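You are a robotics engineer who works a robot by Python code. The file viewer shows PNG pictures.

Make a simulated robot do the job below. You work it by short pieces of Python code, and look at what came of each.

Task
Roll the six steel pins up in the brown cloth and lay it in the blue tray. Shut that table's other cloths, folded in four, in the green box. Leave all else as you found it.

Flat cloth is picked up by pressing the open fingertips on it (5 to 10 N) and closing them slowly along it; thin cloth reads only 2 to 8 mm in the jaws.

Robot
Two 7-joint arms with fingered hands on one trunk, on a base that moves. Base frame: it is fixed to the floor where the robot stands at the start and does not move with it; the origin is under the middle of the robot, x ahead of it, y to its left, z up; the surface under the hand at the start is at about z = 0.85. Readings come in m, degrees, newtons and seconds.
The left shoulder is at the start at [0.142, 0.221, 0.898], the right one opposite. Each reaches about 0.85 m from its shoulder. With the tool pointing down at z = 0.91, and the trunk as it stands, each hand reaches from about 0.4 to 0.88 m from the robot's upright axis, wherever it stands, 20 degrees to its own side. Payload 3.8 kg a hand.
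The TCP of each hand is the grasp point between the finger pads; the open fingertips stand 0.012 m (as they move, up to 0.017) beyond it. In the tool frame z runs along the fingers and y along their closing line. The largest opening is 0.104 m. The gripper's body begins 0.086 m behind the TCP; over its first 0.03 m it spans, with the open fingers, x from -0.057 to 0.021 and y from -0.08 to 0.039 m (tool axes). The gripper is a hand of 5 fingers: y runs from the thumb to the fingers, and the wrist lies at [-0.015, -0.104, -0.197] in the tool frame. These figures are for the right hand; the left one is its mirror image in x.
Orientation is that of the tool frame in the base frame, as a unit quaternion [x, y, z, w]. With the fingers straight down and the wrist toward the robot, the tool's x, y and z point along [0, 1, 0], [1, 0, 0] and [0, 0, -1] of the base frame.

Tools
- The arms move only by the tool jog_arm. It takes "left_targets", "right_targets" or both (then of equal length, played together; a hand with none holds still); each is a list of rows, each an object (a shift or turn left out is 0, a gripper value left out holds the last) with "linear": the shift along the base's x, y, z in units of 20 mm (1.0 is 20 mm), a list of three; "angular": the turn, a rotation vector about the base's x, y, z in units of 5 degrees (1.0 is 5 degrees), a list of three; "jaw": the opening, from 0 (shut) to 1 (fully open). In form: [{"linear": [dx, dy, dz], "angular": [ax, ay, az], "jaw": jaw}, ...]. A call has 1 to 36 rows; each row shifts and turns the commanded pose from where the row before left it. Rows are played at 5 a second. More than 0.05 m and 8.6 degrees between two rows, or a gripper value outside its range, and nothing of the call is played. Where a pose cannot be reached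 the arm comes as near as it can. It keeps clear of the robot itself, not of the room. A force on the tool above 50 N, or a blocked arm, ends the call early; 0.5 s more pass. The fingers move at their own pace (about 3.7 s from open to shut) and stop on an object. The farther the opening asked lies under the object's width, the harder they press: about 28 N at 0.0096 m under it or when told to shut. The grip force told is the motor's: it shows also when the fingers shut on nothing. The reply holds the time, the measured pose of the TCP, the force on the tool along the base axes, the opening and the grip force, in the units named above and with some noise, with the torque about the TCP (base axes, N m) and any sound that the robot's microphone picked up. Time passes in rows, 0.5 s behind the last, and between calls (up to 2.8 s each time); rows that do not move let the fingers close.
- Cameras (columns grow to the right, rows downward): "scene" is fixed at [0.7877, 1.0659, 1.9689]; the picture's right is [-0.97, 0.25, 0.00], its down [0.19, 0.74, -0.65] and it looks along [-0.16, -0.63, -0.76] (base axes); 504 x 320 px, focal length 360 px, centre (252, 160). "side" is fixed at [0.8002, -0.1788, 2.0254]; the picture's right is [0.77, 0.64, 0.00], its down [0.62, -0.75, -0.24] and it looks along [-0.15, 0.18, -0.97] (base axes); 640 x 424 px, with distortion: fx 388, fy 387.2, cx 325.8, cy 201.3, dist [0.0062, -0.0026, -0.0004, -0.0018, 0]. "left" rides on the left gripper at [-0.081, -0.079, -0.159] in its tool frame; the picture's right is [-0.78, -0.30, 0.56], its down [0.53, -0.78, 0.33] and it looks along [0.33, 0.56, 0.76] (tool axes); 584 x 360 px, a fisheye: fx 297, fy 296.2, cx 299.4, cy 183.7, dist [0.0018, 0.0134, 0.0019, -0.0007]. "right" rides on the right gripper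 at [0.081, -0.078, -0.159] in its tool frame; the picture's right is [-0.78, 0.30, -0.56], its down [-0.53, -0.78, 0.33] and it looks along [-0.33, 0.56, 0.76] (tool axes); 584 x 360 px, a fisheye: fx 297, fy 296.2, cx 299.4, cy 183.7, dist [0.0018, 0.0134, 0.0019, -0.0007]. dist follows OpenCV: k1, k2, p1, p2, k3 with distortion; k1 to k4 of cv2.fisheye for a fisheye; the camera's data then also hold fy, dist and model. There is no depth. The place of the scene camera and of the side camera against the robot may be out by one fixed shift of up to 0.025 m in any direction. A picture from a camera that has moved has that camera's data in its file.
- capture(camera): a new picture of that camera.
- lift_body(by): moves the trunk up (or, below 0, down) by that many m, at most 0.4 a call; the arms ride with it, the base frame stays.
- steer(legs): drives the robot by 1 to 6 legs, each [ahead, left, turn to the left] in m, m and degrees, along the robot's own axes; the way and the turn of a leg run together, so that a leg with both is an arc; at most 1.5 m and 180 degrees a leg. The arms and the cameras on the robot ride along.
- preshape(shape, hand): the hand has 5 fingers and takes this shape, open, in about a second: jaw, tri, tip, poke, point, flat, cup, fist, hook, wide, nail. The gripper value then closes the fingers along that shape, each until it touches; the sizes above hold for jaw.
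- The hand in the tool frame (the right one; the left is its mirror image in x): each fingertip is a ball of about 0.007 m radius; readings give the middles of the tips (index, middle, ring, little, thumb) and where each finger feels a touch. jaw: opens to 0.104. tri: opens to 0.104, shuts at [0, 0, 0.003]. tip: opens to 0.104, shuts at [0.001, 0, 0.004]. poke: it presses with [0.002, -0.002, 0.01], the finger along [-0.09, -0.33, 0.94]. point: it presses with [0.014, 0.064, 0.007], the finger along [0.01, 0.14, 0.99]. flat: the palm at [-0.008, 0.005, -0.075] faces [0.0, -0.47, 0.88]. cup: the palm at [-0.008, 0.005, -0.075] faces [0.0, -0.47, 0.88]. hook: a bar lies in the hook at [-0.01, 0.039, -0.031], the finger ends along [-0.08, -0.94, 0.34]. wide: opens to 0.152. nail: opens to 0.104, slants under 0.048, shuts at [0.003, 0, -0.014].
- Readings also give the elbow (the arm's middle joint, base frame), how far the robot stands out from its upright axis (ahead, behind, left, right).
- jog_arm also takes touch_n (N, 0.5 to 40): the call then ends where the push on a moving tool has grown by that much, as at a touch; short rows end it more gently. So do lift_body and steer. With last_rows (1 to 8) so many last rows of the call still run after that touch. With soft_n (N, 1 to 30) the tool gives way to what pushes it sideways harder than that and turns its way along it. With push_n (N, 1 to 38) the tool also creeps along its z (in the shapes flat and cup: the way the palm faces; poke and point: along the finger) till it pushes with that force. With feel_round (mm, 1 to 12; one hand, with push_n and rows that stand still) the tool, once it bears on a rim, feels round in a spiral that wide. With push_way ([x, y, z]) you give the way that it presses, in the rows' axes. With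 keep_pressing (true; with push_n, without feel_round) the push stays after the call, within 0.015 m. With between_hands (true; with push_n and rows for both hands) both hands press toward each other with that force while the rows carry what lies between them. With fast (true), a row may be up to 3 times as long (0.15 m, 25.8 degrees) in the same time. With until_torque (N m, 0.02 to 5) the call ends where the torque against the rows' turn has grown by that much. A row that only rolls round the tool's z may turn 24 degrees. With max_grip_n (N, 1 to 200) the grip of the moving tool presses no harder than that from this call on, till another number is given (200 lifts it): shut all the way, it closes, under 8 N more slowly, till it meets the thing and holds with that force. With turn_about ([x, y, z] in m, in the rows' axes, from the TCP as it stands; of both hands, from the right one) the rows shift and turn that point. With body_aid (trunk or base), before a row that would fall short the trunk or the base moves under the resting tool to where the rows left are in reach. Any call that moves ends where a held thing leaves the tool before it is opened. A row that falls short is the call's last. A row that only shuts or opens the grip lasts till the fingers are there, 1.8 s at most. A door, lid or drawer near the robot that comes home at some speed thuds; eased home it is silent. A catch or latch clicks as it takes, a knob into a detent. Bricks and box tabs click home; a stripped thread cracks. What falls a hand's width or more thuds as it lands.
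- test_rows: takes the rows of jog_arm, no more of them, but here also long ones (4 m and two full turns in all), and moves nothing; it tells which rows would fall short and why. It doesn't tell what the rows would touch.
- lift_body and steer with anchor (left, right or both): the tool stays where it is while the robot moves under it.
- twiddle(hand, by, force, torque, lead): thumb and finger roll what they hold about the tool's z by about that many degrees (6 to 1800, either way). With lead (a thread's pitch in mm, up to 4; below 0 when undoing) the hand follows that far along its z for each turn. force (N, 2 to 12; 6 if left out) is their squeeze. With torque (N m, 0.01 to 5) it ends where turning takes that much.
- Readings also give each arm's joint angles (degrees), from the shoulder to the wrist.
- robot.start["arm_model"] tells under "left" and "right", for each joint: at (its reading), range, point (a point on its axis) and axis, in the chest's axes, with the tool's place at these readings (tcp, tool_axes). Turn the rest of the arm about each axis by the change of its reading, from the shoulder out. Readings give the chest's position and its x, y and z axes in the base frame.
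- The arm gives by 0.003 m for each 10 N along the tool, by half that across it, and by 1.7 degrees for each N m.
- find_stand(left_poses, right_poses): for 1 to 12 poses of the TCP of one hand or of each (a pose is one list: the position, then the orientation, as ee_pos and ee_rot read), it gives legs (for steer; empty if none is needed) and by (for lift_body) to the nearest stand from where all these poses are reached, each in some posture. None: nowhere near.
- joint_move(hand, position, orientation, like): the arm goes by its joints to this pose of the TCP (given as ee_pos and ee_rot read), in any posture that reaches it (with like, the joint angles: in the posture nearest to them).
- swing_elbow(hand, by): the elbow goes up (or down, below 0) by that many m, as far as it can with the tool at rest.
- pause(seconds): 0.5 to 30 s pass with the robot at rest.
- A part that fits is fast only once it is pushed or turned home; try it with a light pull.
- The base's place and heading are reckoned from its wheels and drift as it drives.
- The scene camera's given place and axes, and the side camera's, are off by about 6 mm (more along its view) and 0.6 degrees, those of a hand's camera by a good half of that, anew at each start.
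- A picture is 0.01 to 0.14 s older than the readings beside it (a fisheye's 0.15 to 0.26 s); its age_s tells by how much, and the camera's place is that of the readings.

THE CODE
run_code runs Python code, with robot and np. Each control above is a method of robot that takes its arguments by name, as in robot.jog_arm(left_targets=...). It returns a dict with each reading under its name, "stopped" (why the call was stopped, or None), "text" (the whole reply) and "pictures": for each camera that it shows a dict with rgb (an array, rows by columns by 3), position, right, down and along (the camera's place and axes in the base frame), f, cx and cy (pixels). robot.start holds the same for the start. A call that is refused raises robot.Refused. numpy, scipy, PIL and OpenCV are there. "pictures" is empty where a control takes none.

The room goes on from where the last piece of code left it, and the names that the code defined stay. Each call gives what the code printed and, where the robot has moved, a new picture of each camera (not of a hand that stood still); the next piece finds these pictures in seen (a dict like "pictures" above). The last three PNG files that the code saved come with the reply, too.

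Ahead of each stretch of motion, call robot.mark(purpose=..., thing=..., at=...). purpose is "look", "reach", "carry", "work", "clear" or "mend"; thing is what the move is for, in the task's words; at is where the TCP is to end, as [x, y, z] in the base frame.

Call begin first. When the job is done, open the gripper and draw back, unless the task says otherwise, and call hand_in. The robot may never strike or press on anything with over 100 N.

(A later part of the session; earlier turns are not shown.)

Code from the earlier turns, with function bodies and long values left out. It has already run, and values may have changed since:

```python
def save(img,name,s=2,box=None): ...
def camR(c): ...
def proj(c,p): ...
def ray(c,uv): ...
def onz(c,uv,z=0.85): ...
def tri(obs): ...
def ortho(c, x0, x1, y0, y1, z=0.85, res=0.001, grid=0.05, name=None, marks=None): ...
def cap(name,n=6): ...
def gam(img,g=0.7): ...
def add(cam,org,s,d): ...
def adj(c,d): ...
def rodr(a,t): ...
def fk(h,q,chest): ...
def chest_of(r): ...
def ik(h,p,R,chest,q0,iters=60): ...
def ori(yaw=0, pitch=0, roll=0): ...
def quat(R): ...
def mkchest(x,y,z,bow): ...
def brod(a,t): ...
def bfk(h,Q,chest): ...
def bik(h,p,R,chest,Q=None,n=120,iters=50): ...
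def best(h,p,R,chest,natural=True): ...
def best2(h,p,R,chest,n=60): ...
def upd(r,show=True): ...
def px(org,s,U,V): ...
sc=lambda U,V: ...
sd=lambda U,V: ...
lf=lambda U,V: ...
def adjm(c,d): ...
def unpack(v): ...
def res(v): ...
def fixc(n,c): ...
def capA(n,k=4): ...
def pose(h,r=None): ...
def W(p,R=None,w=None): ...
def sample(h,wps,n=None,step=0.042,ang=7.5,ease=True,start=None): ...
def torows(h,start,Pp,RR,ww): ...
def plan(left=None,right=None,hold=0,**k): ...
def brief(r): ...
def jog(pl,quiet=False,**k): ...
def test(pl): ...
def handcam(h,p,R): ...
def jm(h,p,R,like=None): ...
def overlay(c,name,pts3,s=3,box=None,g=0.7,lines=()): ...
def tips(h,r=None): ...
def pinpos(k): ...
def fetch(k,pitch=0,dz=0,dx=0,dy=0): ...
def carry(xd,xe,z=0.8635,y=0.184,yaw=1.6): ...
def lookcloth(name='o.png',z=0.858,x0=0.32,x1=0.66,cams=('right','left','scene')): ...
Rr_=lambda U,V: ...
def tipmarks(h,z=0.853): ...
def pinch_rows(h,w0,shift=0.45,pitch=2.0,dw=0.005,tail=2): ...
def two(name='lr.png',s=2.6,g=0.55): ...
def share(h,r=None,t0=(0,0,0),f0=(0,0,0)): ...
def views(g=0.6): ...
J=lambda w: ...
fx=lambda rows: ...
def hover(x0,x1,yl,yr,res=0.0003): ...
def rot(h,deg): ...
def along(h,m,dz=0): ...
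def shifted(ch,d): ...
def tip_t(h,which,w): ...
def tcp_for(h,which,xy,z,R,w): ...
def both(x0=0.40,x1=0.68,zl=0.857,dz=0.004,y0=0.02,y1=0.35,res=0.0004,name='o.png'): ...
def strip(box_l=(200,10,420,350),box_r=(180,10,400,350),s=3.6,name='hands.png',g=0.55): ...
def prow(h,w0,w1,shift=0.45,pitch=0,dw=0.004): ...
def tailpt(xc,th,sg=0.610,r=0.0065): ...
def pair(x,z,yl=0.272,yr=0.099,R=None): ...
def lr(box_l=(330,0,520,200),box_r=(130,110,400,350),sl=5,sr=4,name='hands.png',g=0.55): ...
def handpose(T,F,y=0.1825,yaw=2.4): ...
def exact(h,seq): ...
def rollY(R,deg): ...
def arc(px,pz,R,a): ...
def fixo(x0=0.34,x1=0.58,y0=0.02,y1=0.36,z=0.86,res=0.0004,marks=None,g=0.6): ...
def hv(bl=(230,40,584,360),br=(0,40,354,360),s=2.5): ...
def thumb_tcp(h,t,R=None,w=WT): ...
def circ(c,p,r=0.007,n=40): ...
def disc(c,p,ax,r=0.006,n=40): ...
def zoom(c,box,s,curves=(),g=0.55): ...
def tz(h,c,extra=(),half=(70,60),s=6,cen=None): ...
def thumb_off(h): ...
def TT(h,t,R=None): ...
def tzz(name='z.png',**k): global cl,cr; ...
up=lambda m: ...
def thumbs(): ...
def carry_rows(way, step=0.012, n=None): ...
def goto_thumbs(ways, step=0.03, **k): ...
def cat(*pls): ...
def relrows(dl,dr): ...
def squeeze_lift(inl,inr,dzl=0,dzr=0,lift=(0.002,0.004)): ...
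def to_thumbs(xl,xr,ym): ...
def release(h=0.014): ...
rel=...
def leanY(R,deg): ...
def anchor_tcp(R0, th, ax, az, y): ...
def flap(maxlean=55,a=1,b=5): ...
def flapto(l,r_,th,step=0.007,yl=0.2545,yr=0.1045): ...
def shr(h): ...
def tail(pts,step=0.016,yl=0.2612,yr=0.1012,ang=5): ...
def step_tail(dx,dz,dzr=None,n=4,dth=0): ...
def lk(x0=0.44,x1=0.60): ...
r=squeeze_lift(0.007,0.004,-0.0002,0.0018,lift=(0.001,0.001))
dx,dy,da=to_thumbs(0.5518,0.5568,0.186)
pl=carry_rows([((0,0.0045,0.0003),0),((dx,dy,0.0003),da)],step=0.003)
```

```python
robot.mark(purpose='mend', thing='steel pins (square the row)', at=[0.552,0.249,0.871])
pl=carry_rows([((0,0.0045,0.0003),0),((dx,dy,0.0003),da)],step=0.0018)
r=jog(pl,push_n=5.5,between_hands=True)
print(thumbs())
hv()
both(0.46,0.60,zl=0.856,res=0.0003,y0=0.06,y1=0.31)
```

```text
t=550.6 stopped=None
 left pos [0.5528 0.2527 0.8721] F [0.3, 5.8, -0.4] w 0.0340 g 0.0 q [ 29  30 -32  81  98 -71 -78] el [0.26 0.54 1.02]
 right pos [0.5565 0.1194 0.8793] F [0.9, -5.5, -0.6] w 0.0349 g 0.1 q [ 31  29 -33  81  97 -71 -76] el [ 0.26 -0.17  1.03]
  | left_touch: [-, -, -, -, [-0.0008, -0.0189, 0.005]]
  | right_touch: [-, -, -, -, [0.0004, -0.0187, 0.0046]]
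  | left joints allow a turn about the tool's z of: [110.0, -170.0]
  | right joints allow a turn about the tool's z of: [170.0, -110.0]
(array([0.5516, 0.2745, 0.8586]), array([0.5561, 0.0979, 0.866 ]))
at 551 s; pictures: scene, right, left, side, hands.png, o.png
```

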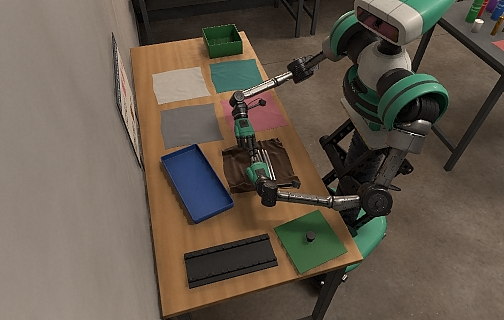

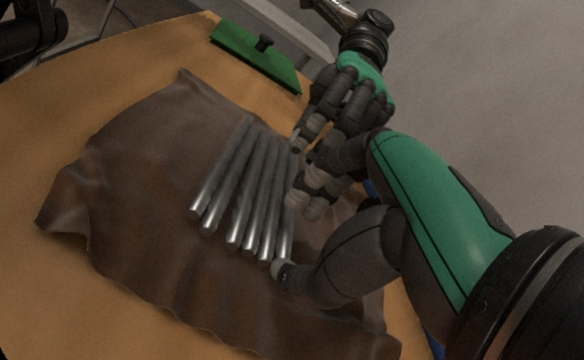

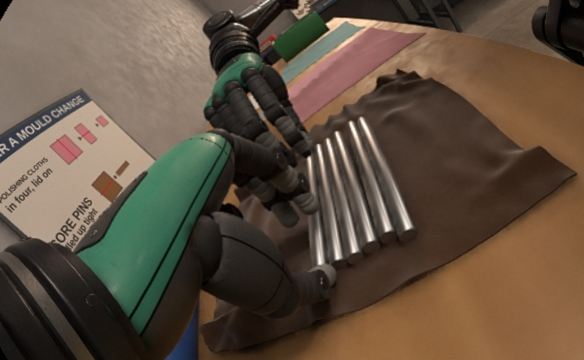

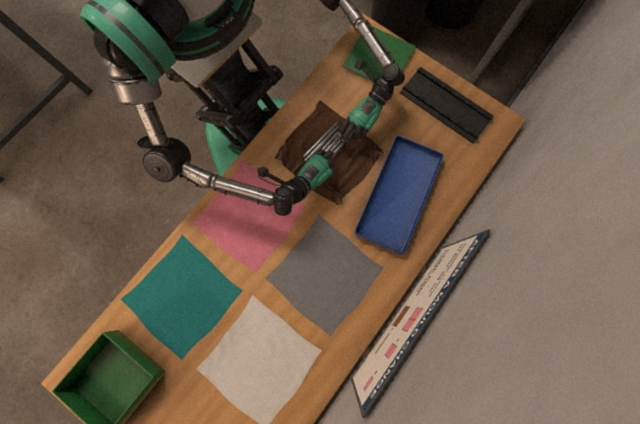

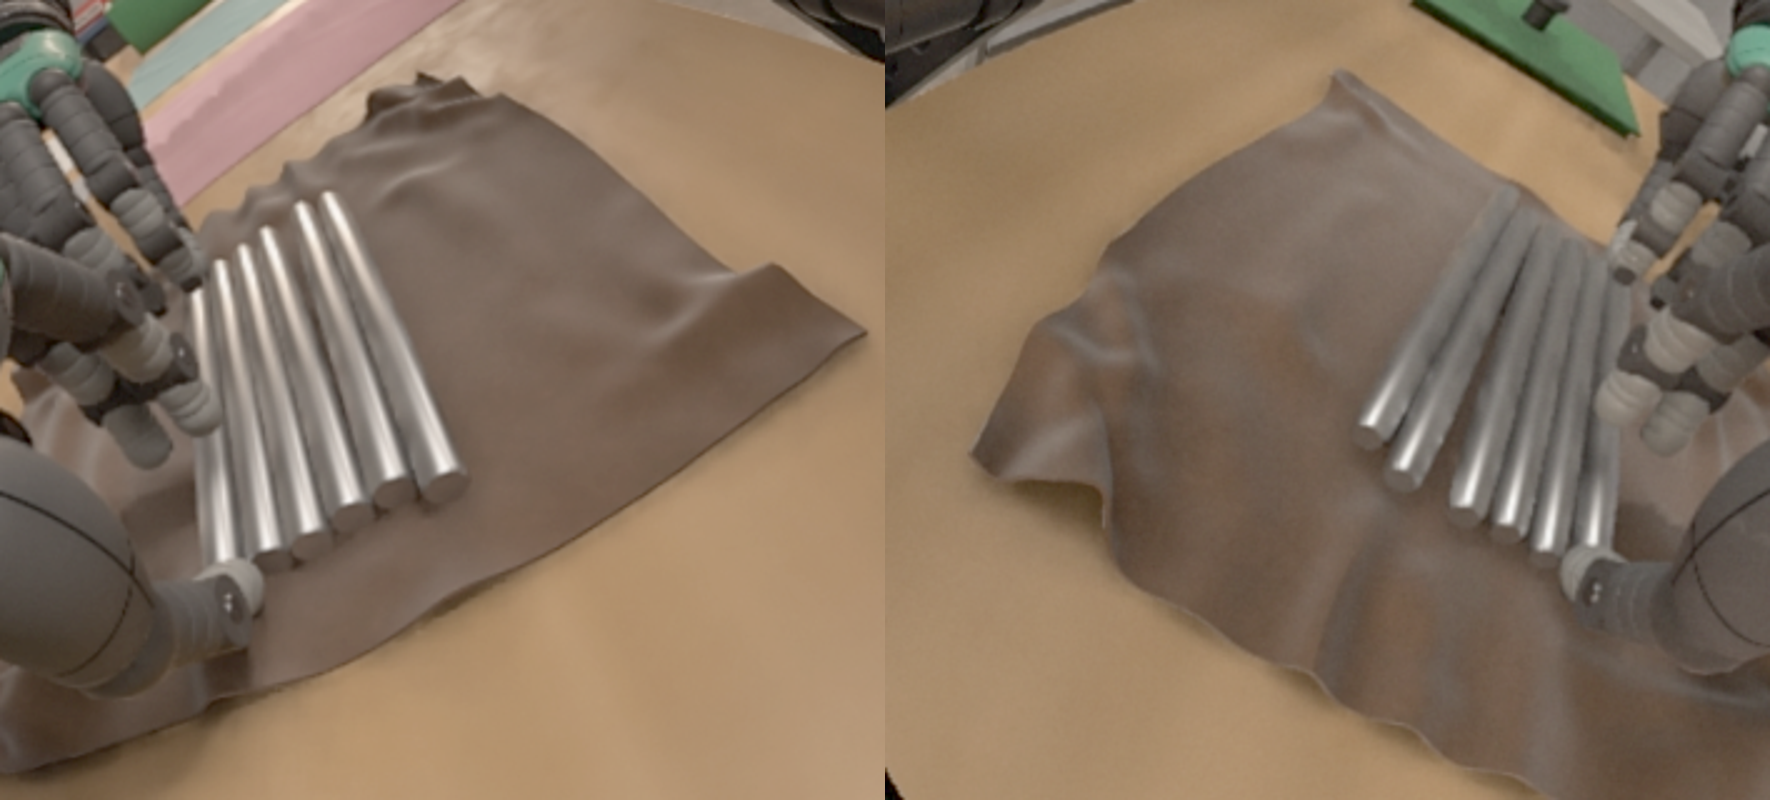

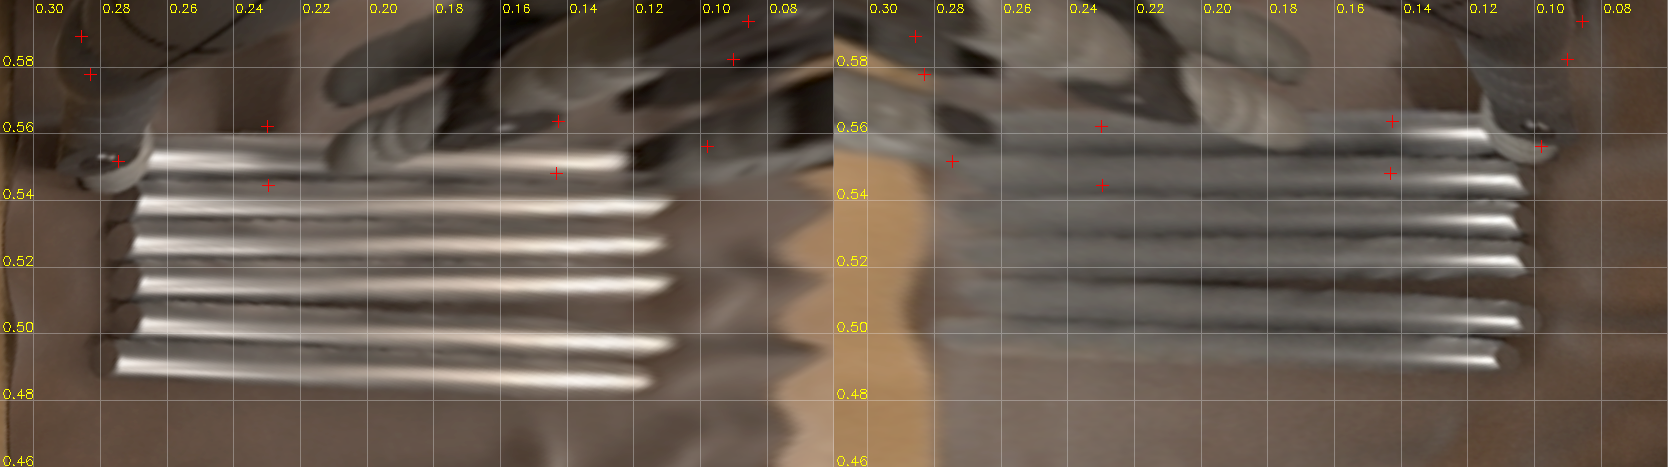

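```python
dx,dy,da=to_thumbs(0.5478,0.5508,0.186)
pl=carry_rows([((dx,dy,-0.0004),da)],step=0.001)
print(len(pl['left_targets']))
r=jog(pl,push_n=5.5,between_hands=True)
print(thumbs())
hv()
both(0.46,0.60,zl=0.856,res=0.0003,y0=0.06,y1=0.31)
```

```text
7
t=552.8 stopped=None
 left pos [0.5489 0.2512 0.8714] F [1.2, 4.9, -0.4] w 0.0352 g 0.1 q [ 29  31 -32  82  98 -71 -78] el [0.25 0.54 1.02]
 right pos [0.5511 0.1203 0.8786] F [1.2, -4.6, -0.3] w 0.0352 g 0.0 q [ 30  30 -33  83  97 -70 -76] el [ 0.26 -0.17  1.02]
  | left_touch: [-, -, -, -, [0.0003, -0.0204, 0.0063]]
  | right_touch: [-, -, -, -, [0.0001, -0.0221, 0.0058]]
  | left joints allow a turn about the tool's z of: [120.0, -170.0]
  | right joints allow a turn about the tool's z of: [170.0, -120.0]
(array([0.5487, 0.2731, 0.8572]), array([0.5507, 0.0977, 0.8655]))
at 554 s; pictures: scene, right, left, side, hands.png, o.png
```

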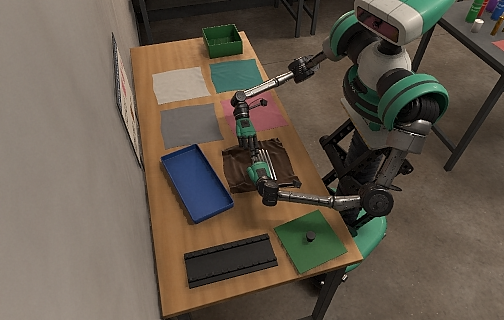

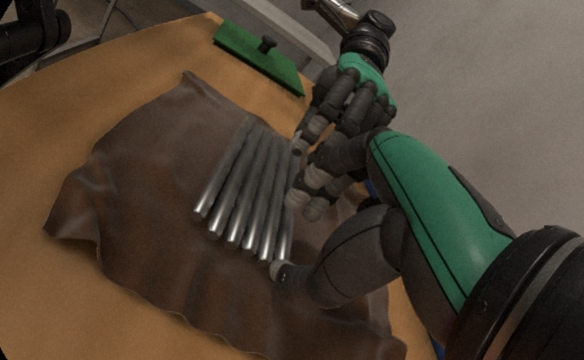

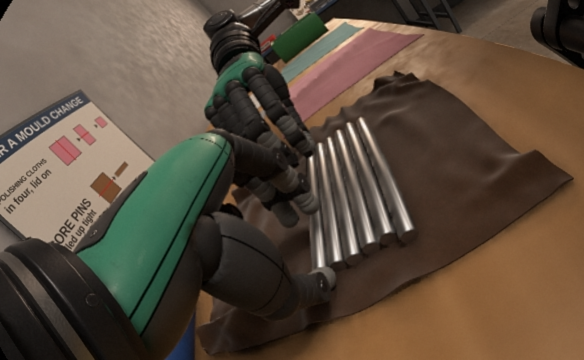

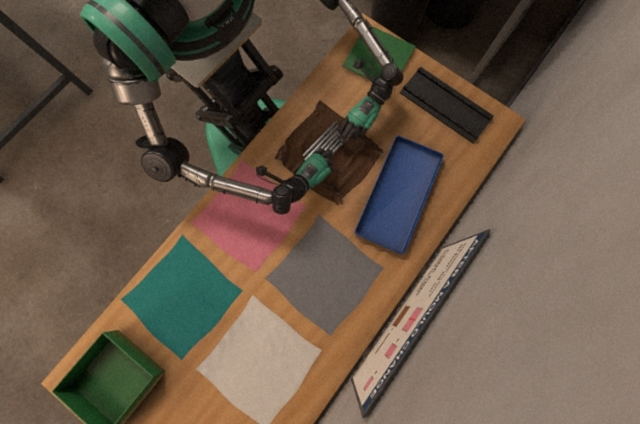

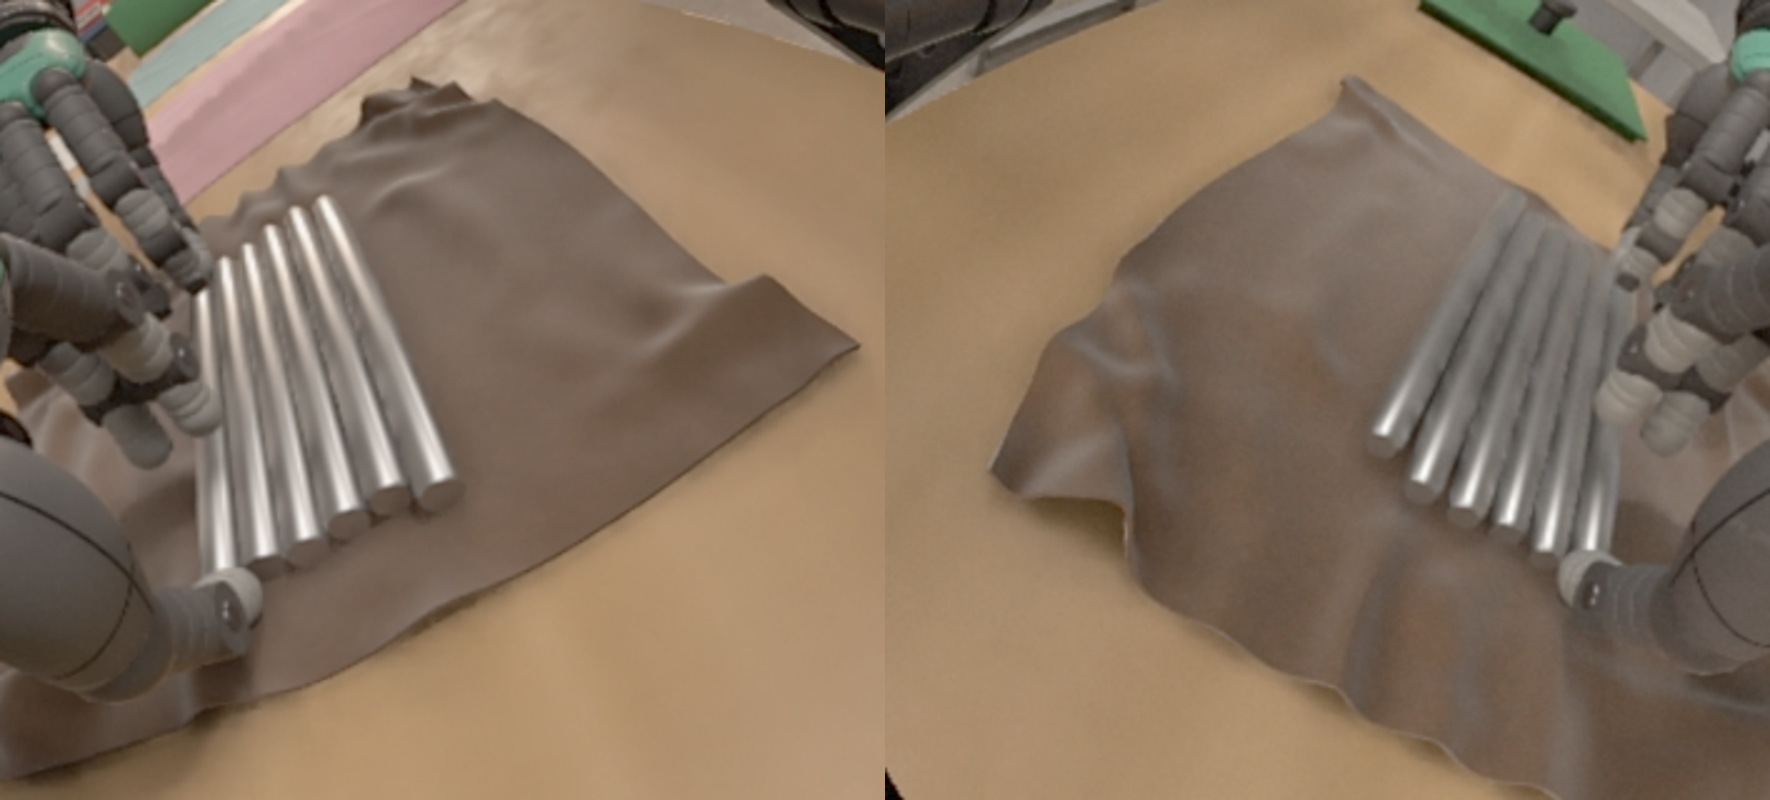

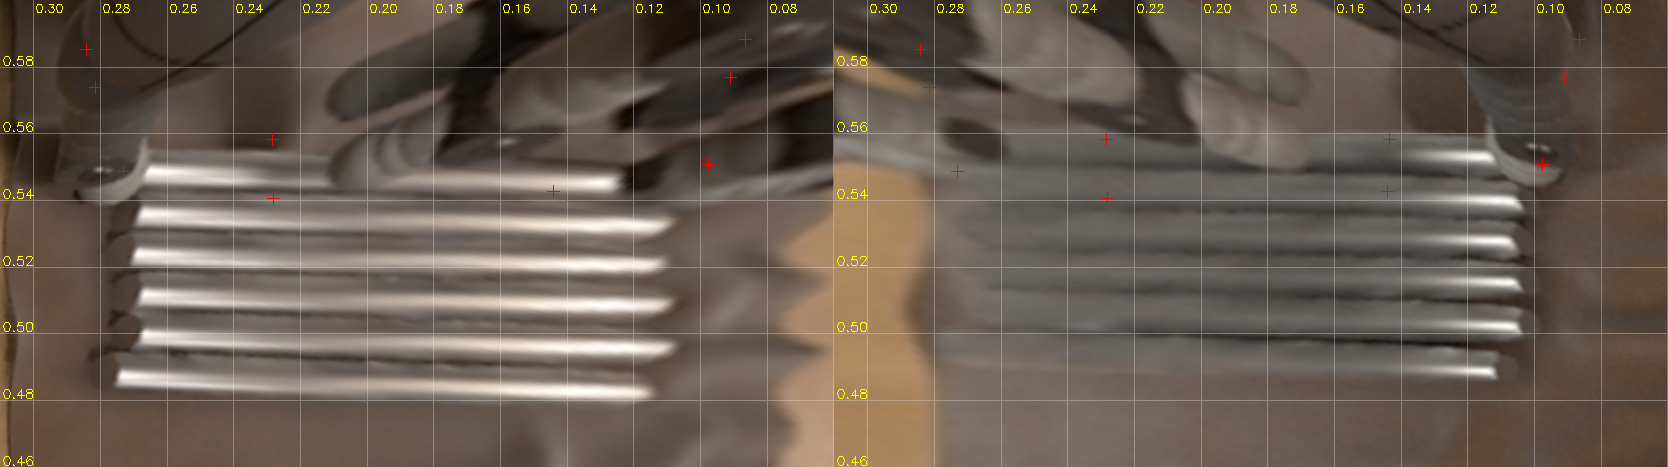

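```python
robot.mark(purpose='carry', thing='steel pin (onto the pile)', at=[0.518,0.251,0.882])
pl=carry_rows([((0.0015,0,0.006),0),((-0.002,0,0.0155),0),((-0.016,0,0.017),0),((-0.028,0,0.0158),0),((-0.0307,0,0.0106),0)],step=0.005)
print(len(pl['left_targets']))
r=jog(pl,push_n=5.5,between_hands=True)
print(thumbs())
hv()
```

```text
12
t=556.6 stopped=None
 left pos [0.5183 0.2517 0.8821] F [0.2, 5.7, -0.5] w 0.0338 g 0.0 q [ 24  35 -30  92  98 -69 -74] el [0.23 0.56 1.02]
 right pos [0.5194 0.1204 0.8889] F [0.7, -5.6, -0.2] w 0.0330 g 0.0 q [ 24  34 -31  92  97 -69 -72] el [ 0.23 -0.19  1.02]
  | left_touch: [-, -, -, -, [-0.0008, -0.0193, 0.0056]]
  | right_touch: [-, -, -, -, [0.0003, -0.0203, 0.0061]]
  | left joints allow a turn about the tool's z of: [130.0, -160.0]
  | right joints allow a turn about the tool's z of: [160.0, -130.0]
(array([0.5187, 0.273 , 0.8694]), array([0.519 , 0.0978, 0.8758]))
at 557 s; pictures: scene, right, left, side, hands.png
```

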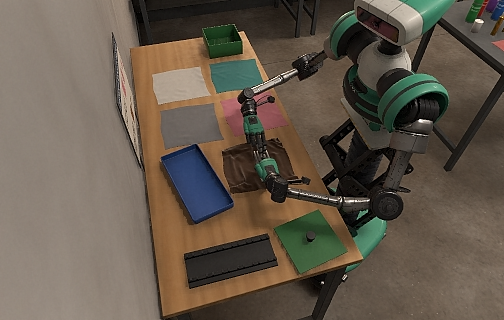

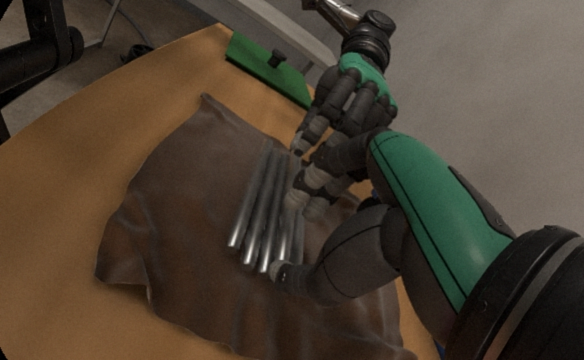

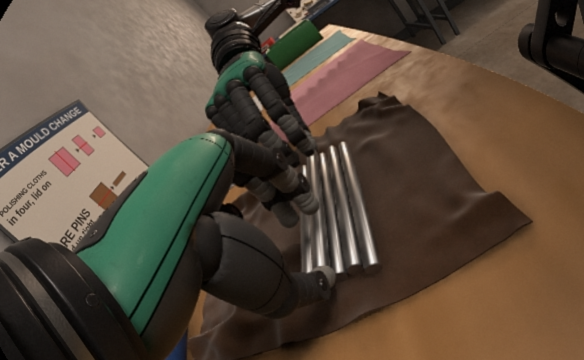

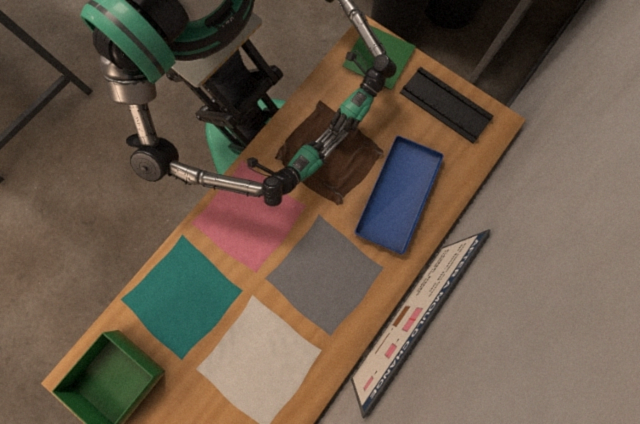

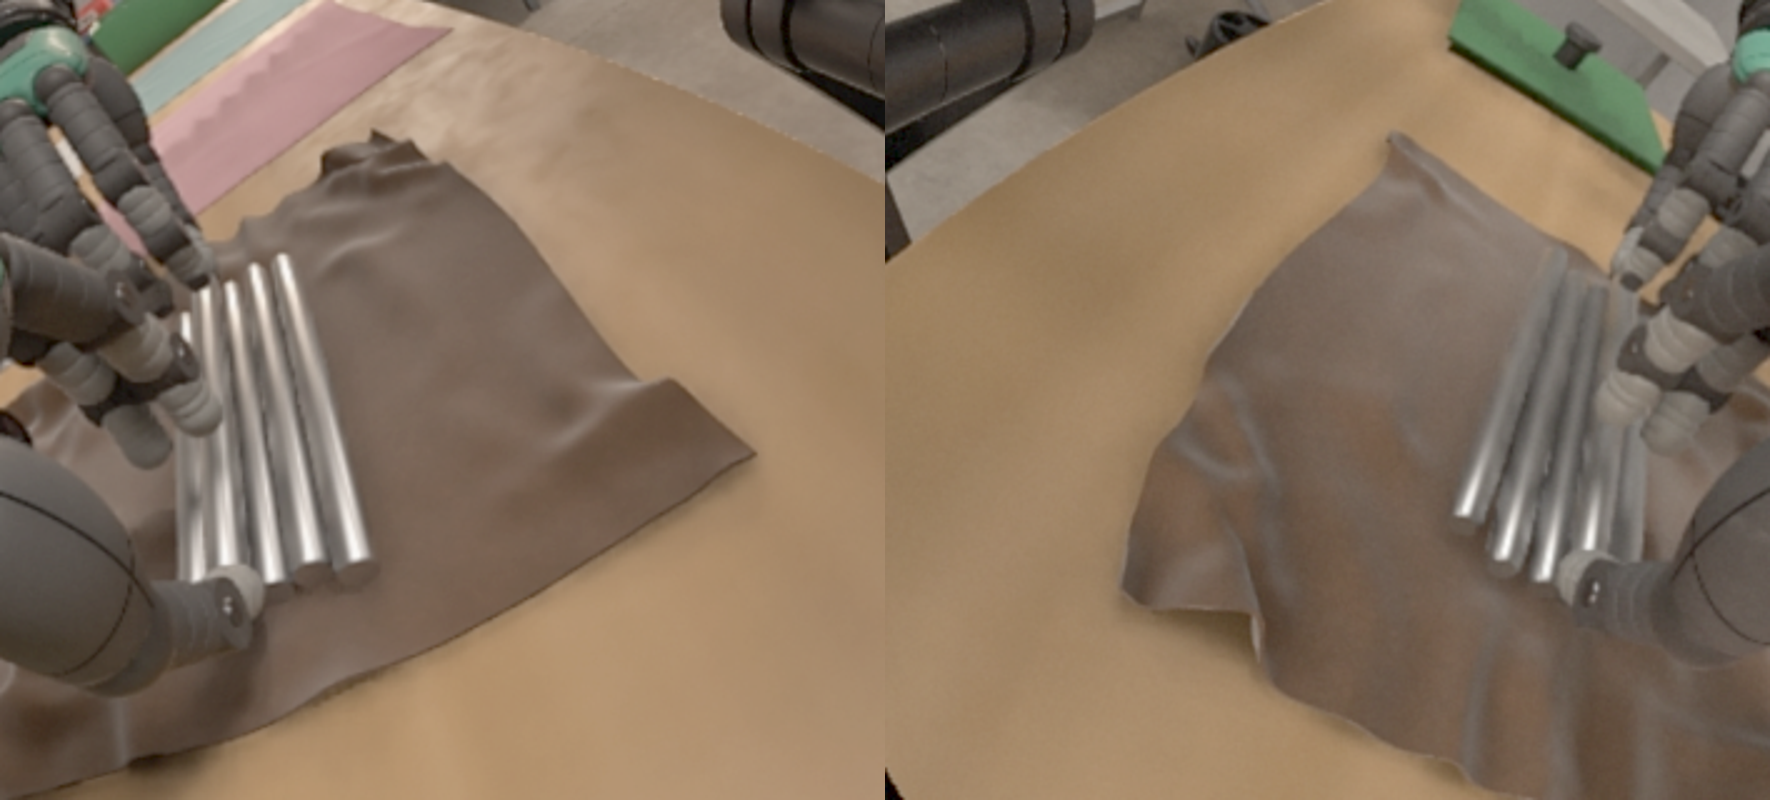

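```python
robot.mark(purpose='clear', thing='steel pin', at=[0.518,0.262,0.893])
pl=dict(left_targets=[{'linear':[0,0,-0.0004/0.02]}]+rel['left_targets'], right_targets=[{'linear':[0,0,-0.0012/0.02]}]+rel['right_targets'])
r=jog(pl)
print(thumbs())
hv()
both(0.46,0.60,zl=0.856,res=0.0003,y0=0.06,y1=0.31)
```

```text
t=558.5 stopped=None
 left pos [0.5177 0.2613 0.894 ] F [-0.2, -0.1, -0.3] w 0.0336 g 0.0 q [ 23  36 -29  93  99 -70 -73] el [0.23 0.56 1.03]
 right pos [0.5194 0.111  0.8998] F [0.5, 0.1, 0.5] w 0.0338 g 0.0 q [ 24  35 -30  93  98 -70 -72] el [ 0.23 -0.2   1.03]
  | left joints allow a turn about the tool's z of: [130.0, -160.0]
  | right joints allow a turn about the tool's z of: [160.0, -130.0]
(array([0.5181, 0.2826, 0.8811]), array([0.5197, 0.0887, 0.8865]))
at 559 s; pictures: scene, right, left, side, hands.png, o.png
```

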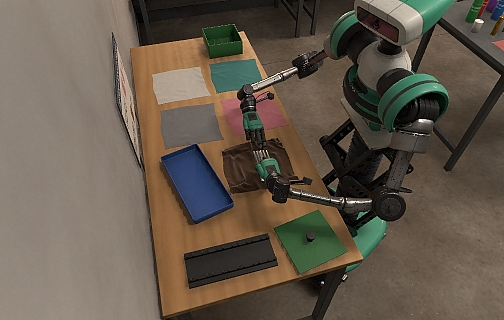

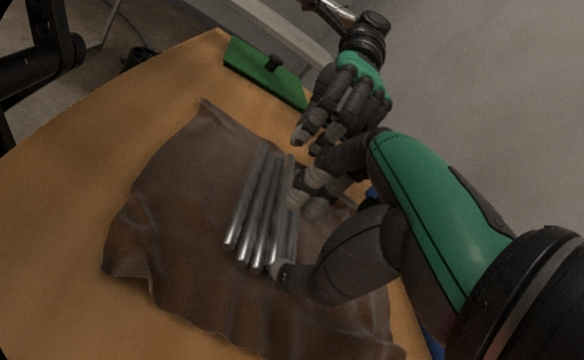

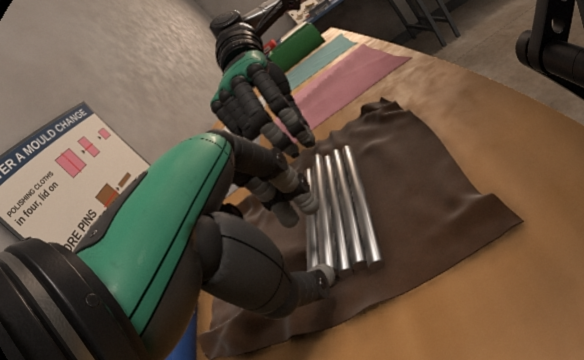

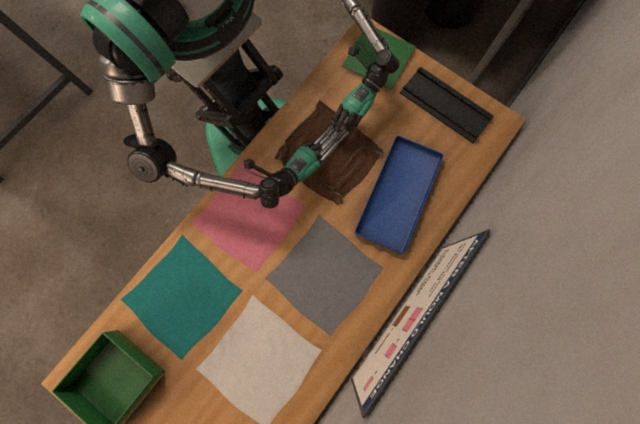

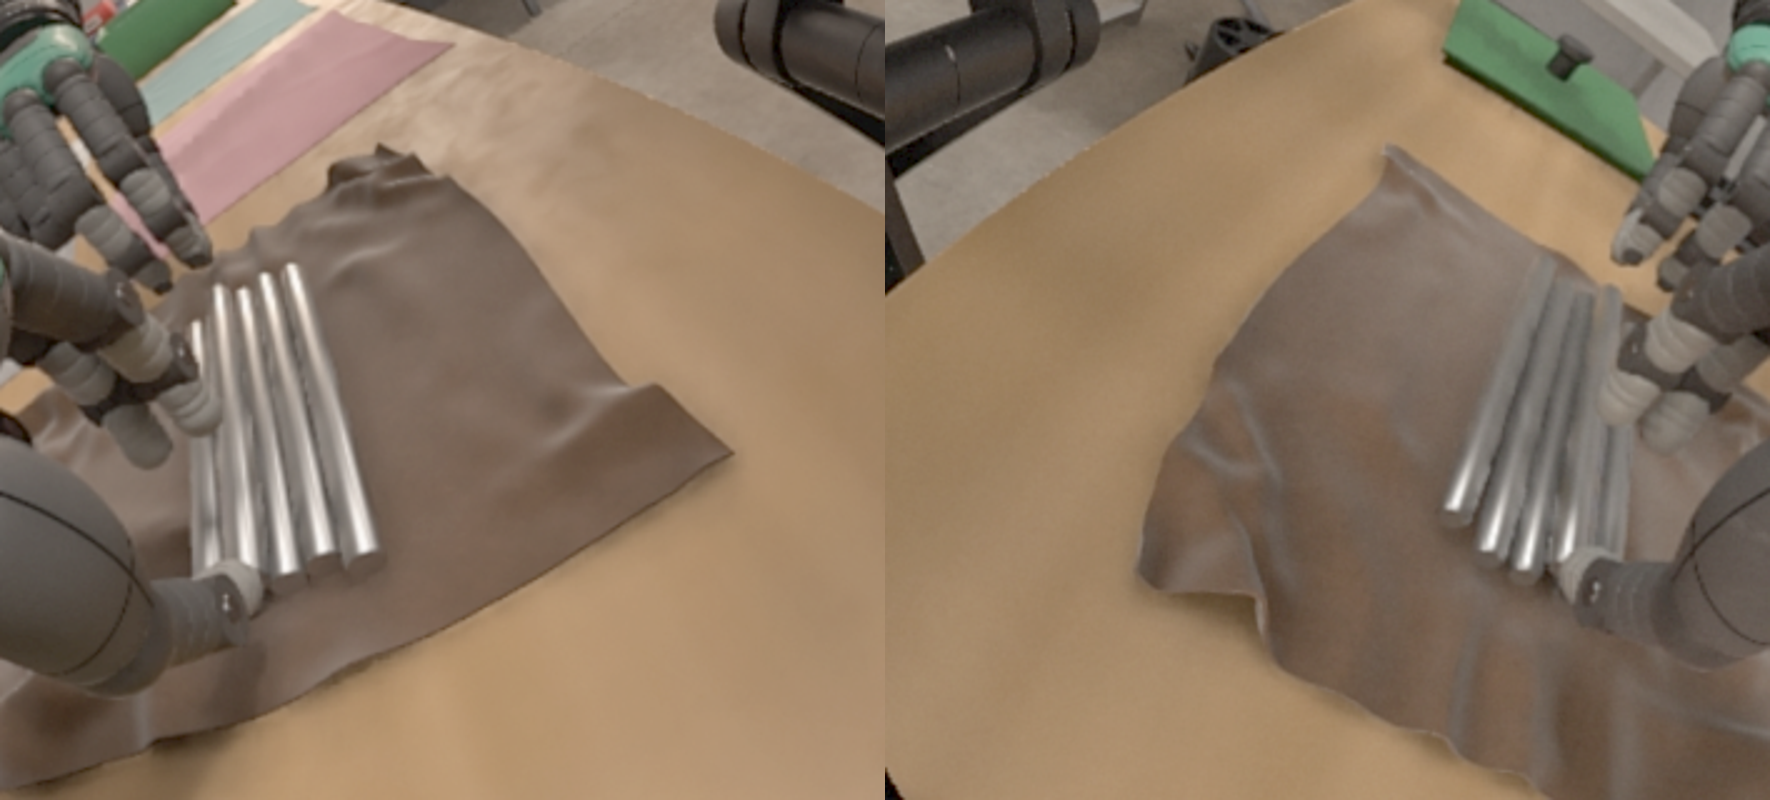

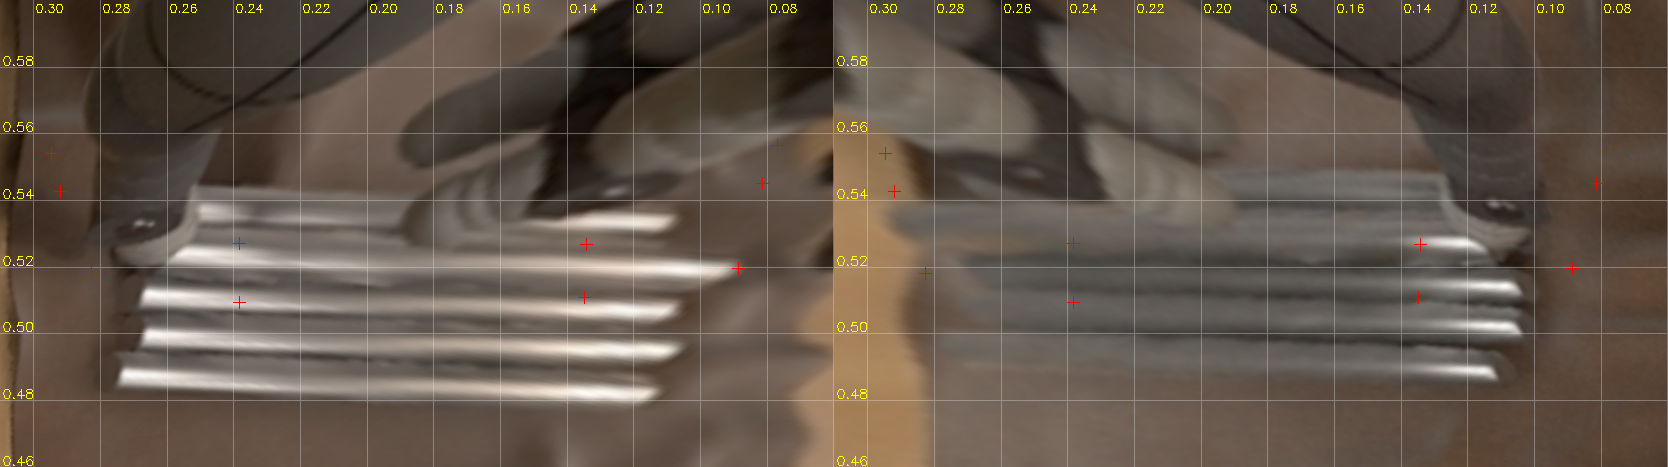

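```python
robot.mark(purpose='reach', thing='steel pin (rear)', at=[0.488,0.263,0.870])
pl=goto_thumbs([((0.494,0.2865,0.879),(0.495,0.092,0.885)),((0.4877,0.2862,0.867),(0.4882,0.094,0.873)),((0.4877,0.2852,0.8562),(0.4882,0.0948,0.8632))],step=0.009)
print(len(pl['left_targets']))
r=jog(pl,touch_n=2.5)
print(thumbs())
hv()
```

```text
7
t=561.0 stopped=None
 left pos [0.4877 0.2631 0.87  ] F [-0.2, 0.7, 1.8] w 0.0336 g 0.1 q [ 17  38 -28  97  99 -68 -76] el [0.2  0.57 1.02]
 right pos [0.4867 0.1161 0.8764] F [0.5, 0.1, 1.5] w 0.0338 g 0.2 q [ 18  37 -30  98  97 -66 -73] el [ 0.2  -0.2   1.02]
  | left_touch: [-, -, -, -, [-0.0037, -0.0287, 0.012]]
  | left joints allow a turn about the tool's z of: [130.0, -170.0]
  | right joints allow a turn about the tool's z of: [160.0, -130.0]
(array([0.4881, 0.2844, 0.8571]), array([0.4871, 0.0938, 0.8632]))
at 561 s; pictures: scene, right, left, side, hands.png
```

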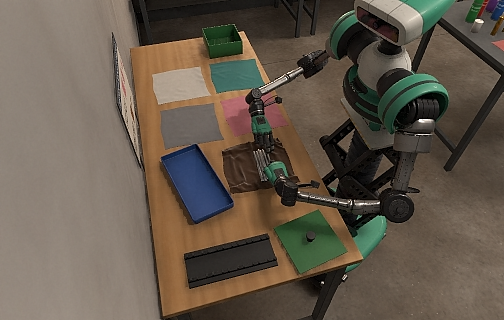

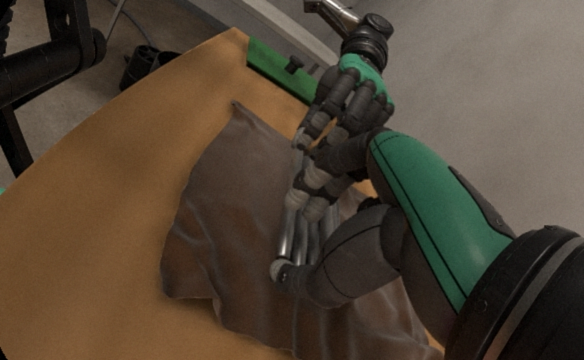

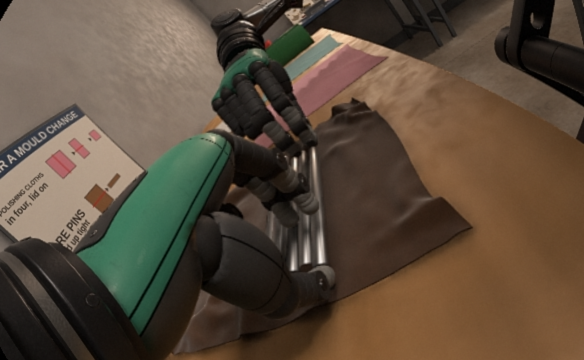

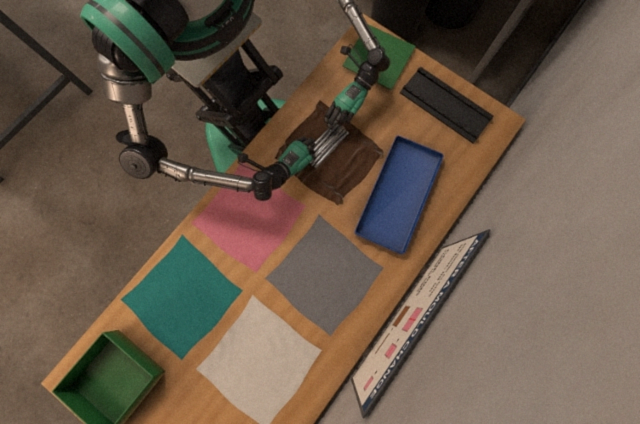

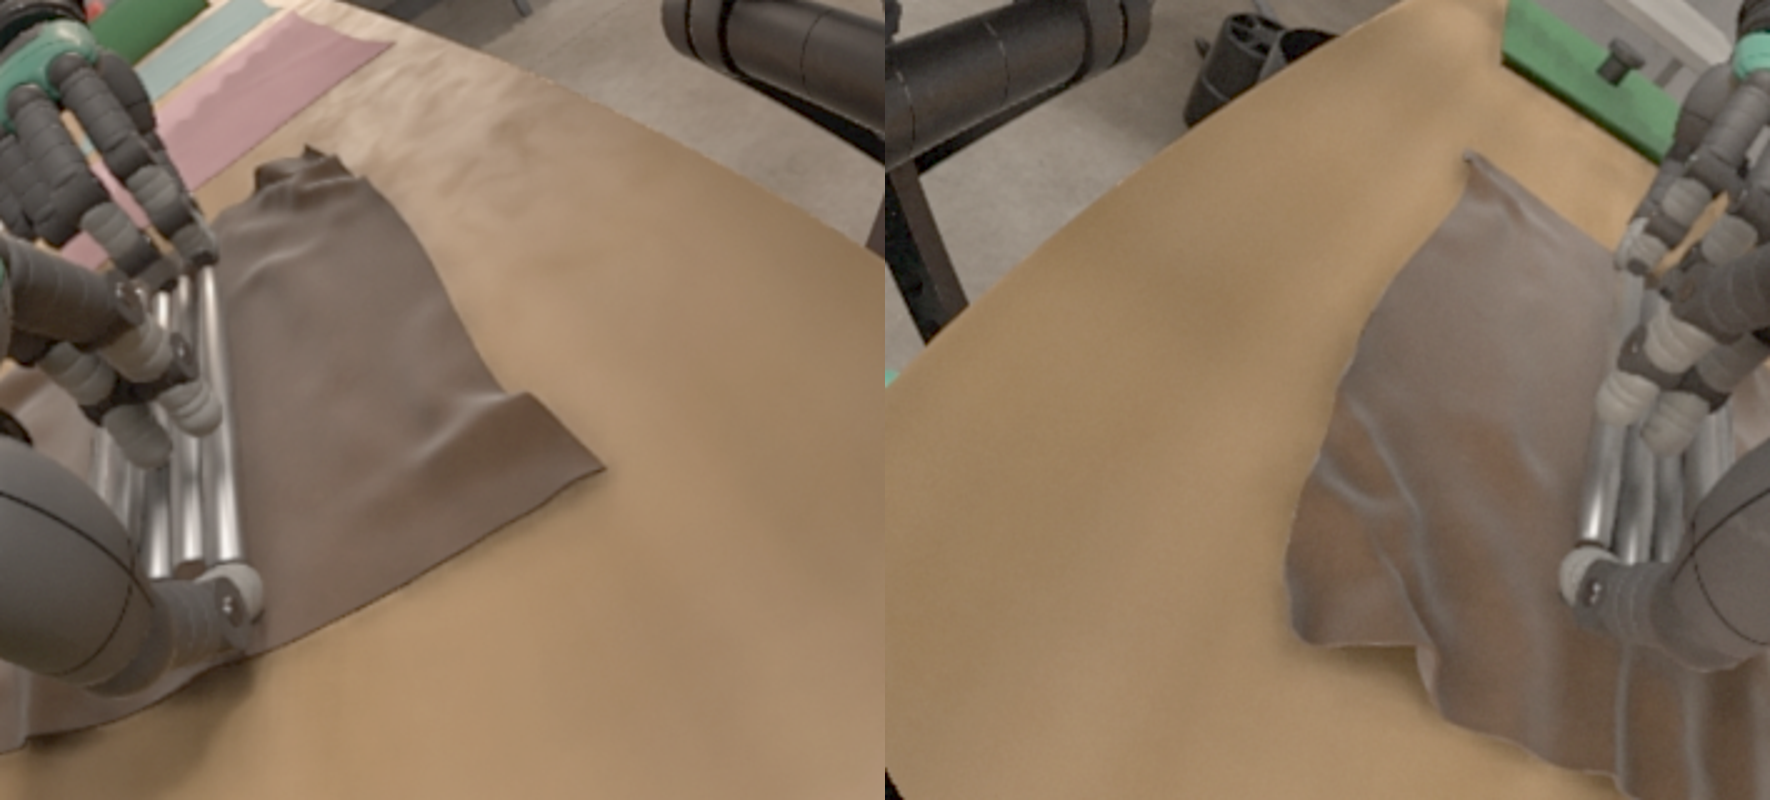

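```python
r=squeeze_lift(0.009,0.004,0.0008,0.0008,lift=(0.001,0.0015))
print(thumbs())
hv()
```

```text
t=563.3 stopped=None
 left pos [0.4879 0.2503 0.872 ] F [0.3, 6.0, -1.0] w 0.0357 g 0.0 q [ 17  37 -29  98  97 -67 -74] el [0.2  0.57 1.02]
 right pos [0.4875 0.1244 0.8786] F [0.5, -5.6, -0.5] w 0.0360 g 0.1 q [ 18  36 -30  99  95 -66 -72] el [ 0.21 -0.2   1.02]
  | left_touch: [-, -, -, -, [-0.0007, -0.0232, 0.0063]]
  | right_touch: [-, -, -, -, [-0.0014, -0.0242, 0.006]]
  | left joints allow a turn about the tool's z of: [130.0, -150.0]
  | right joints allow a turn about the tool's z of: [150.0, -140.0]
(array([0.4878, 0.2746, 0.8574]), array([0.4874, 0.1006, 0.8639]))
at 563 s; pictures: scene, right, left, side, hands.png
```

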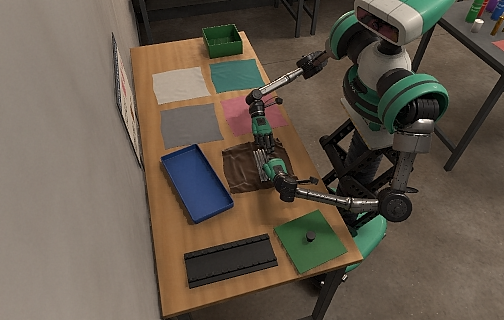

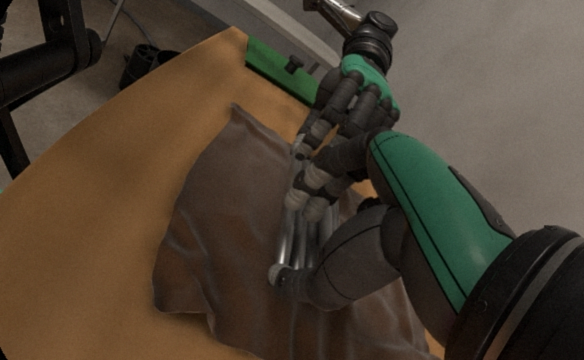

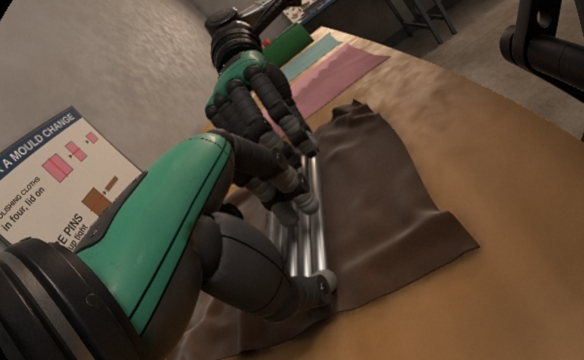

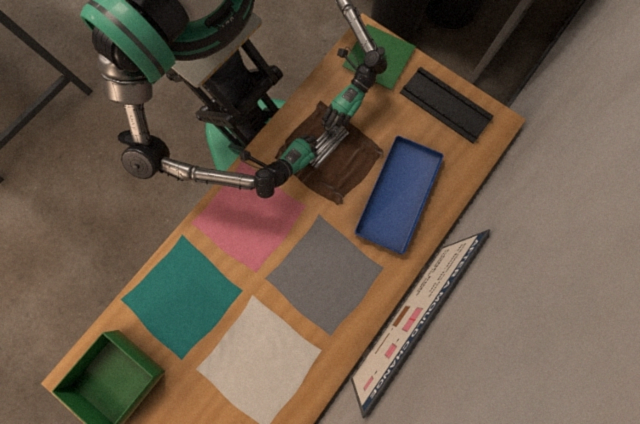

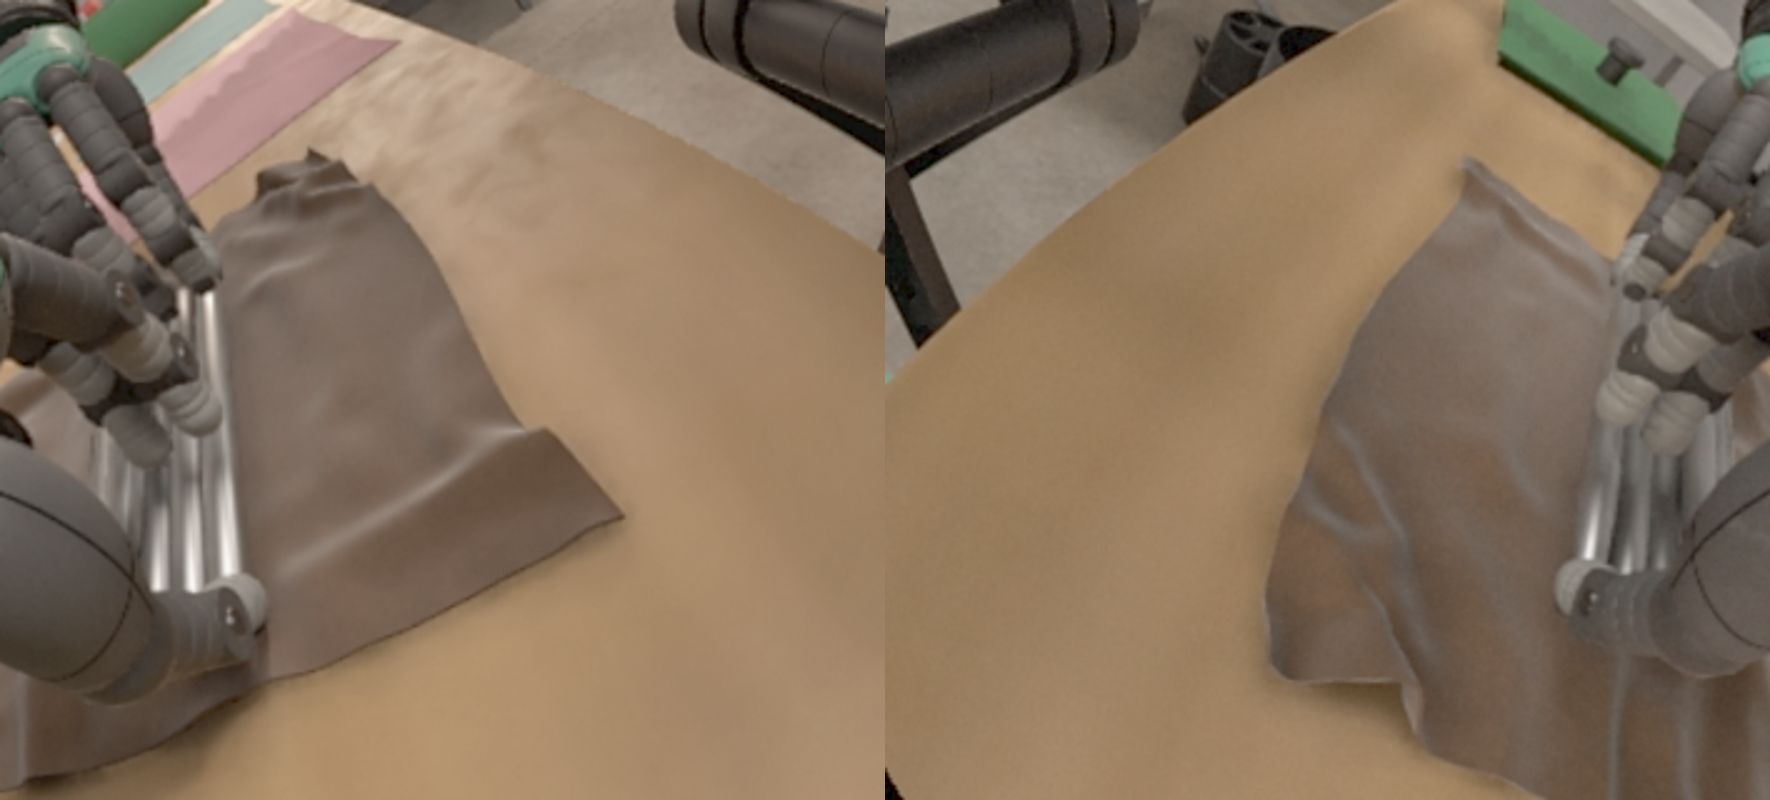

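```python
robot.mark(purpose='carry', thing='steel pin (onto the pile)', at=[0.506,0.249,0.882])
pl=carry_rows([((-0.0015,0,0.006),0),((0.002,-0.001,0.0140),0.2),((0.013,-0.002,0.0140),0.4),((0.0176,-0.002,0.0098),0.45)],step=0.004)
print(len(pl['left_targets']))
r=jog(pl,push_n=5.5,between_hands=True)
print(thumbs())
hv()
```

```text
11
t=565.8 stopped=None
 left pos [0.505  0.2517 0.8817] F [0.0, 6.8, -0.5] w 0.0333 g 0.1 q [ 21  36 -29  95  97 -68 -73] el [0.22 0.56 1.02]
 right pos [0.5053 0.1193 0.8886] F [0.2, -6.5, -0.1] w 0.0334 g 0.1 q [ 22  35 -30  96  96 -68 -71] el [ 0.22 -0.19  1.02]
  | left_touch: [-, -, -, -, [-0.0004, -0.0197, 0.006]]
  | right_touch: [-, -, -, -, [-0.0007, -0.0196, 0.007]]
  | left joints allow a turn about the tool's z of: [130.0, -160.0]
  | right joints allow a turn about the tool's z of: [160.0, -130.0]
(array([0.5054, 0.2731, 0.8689]), array([0.5052, 0.0988, 0.8762]))
at 566 s; pictures: scene, right, left, side, hands.png
```

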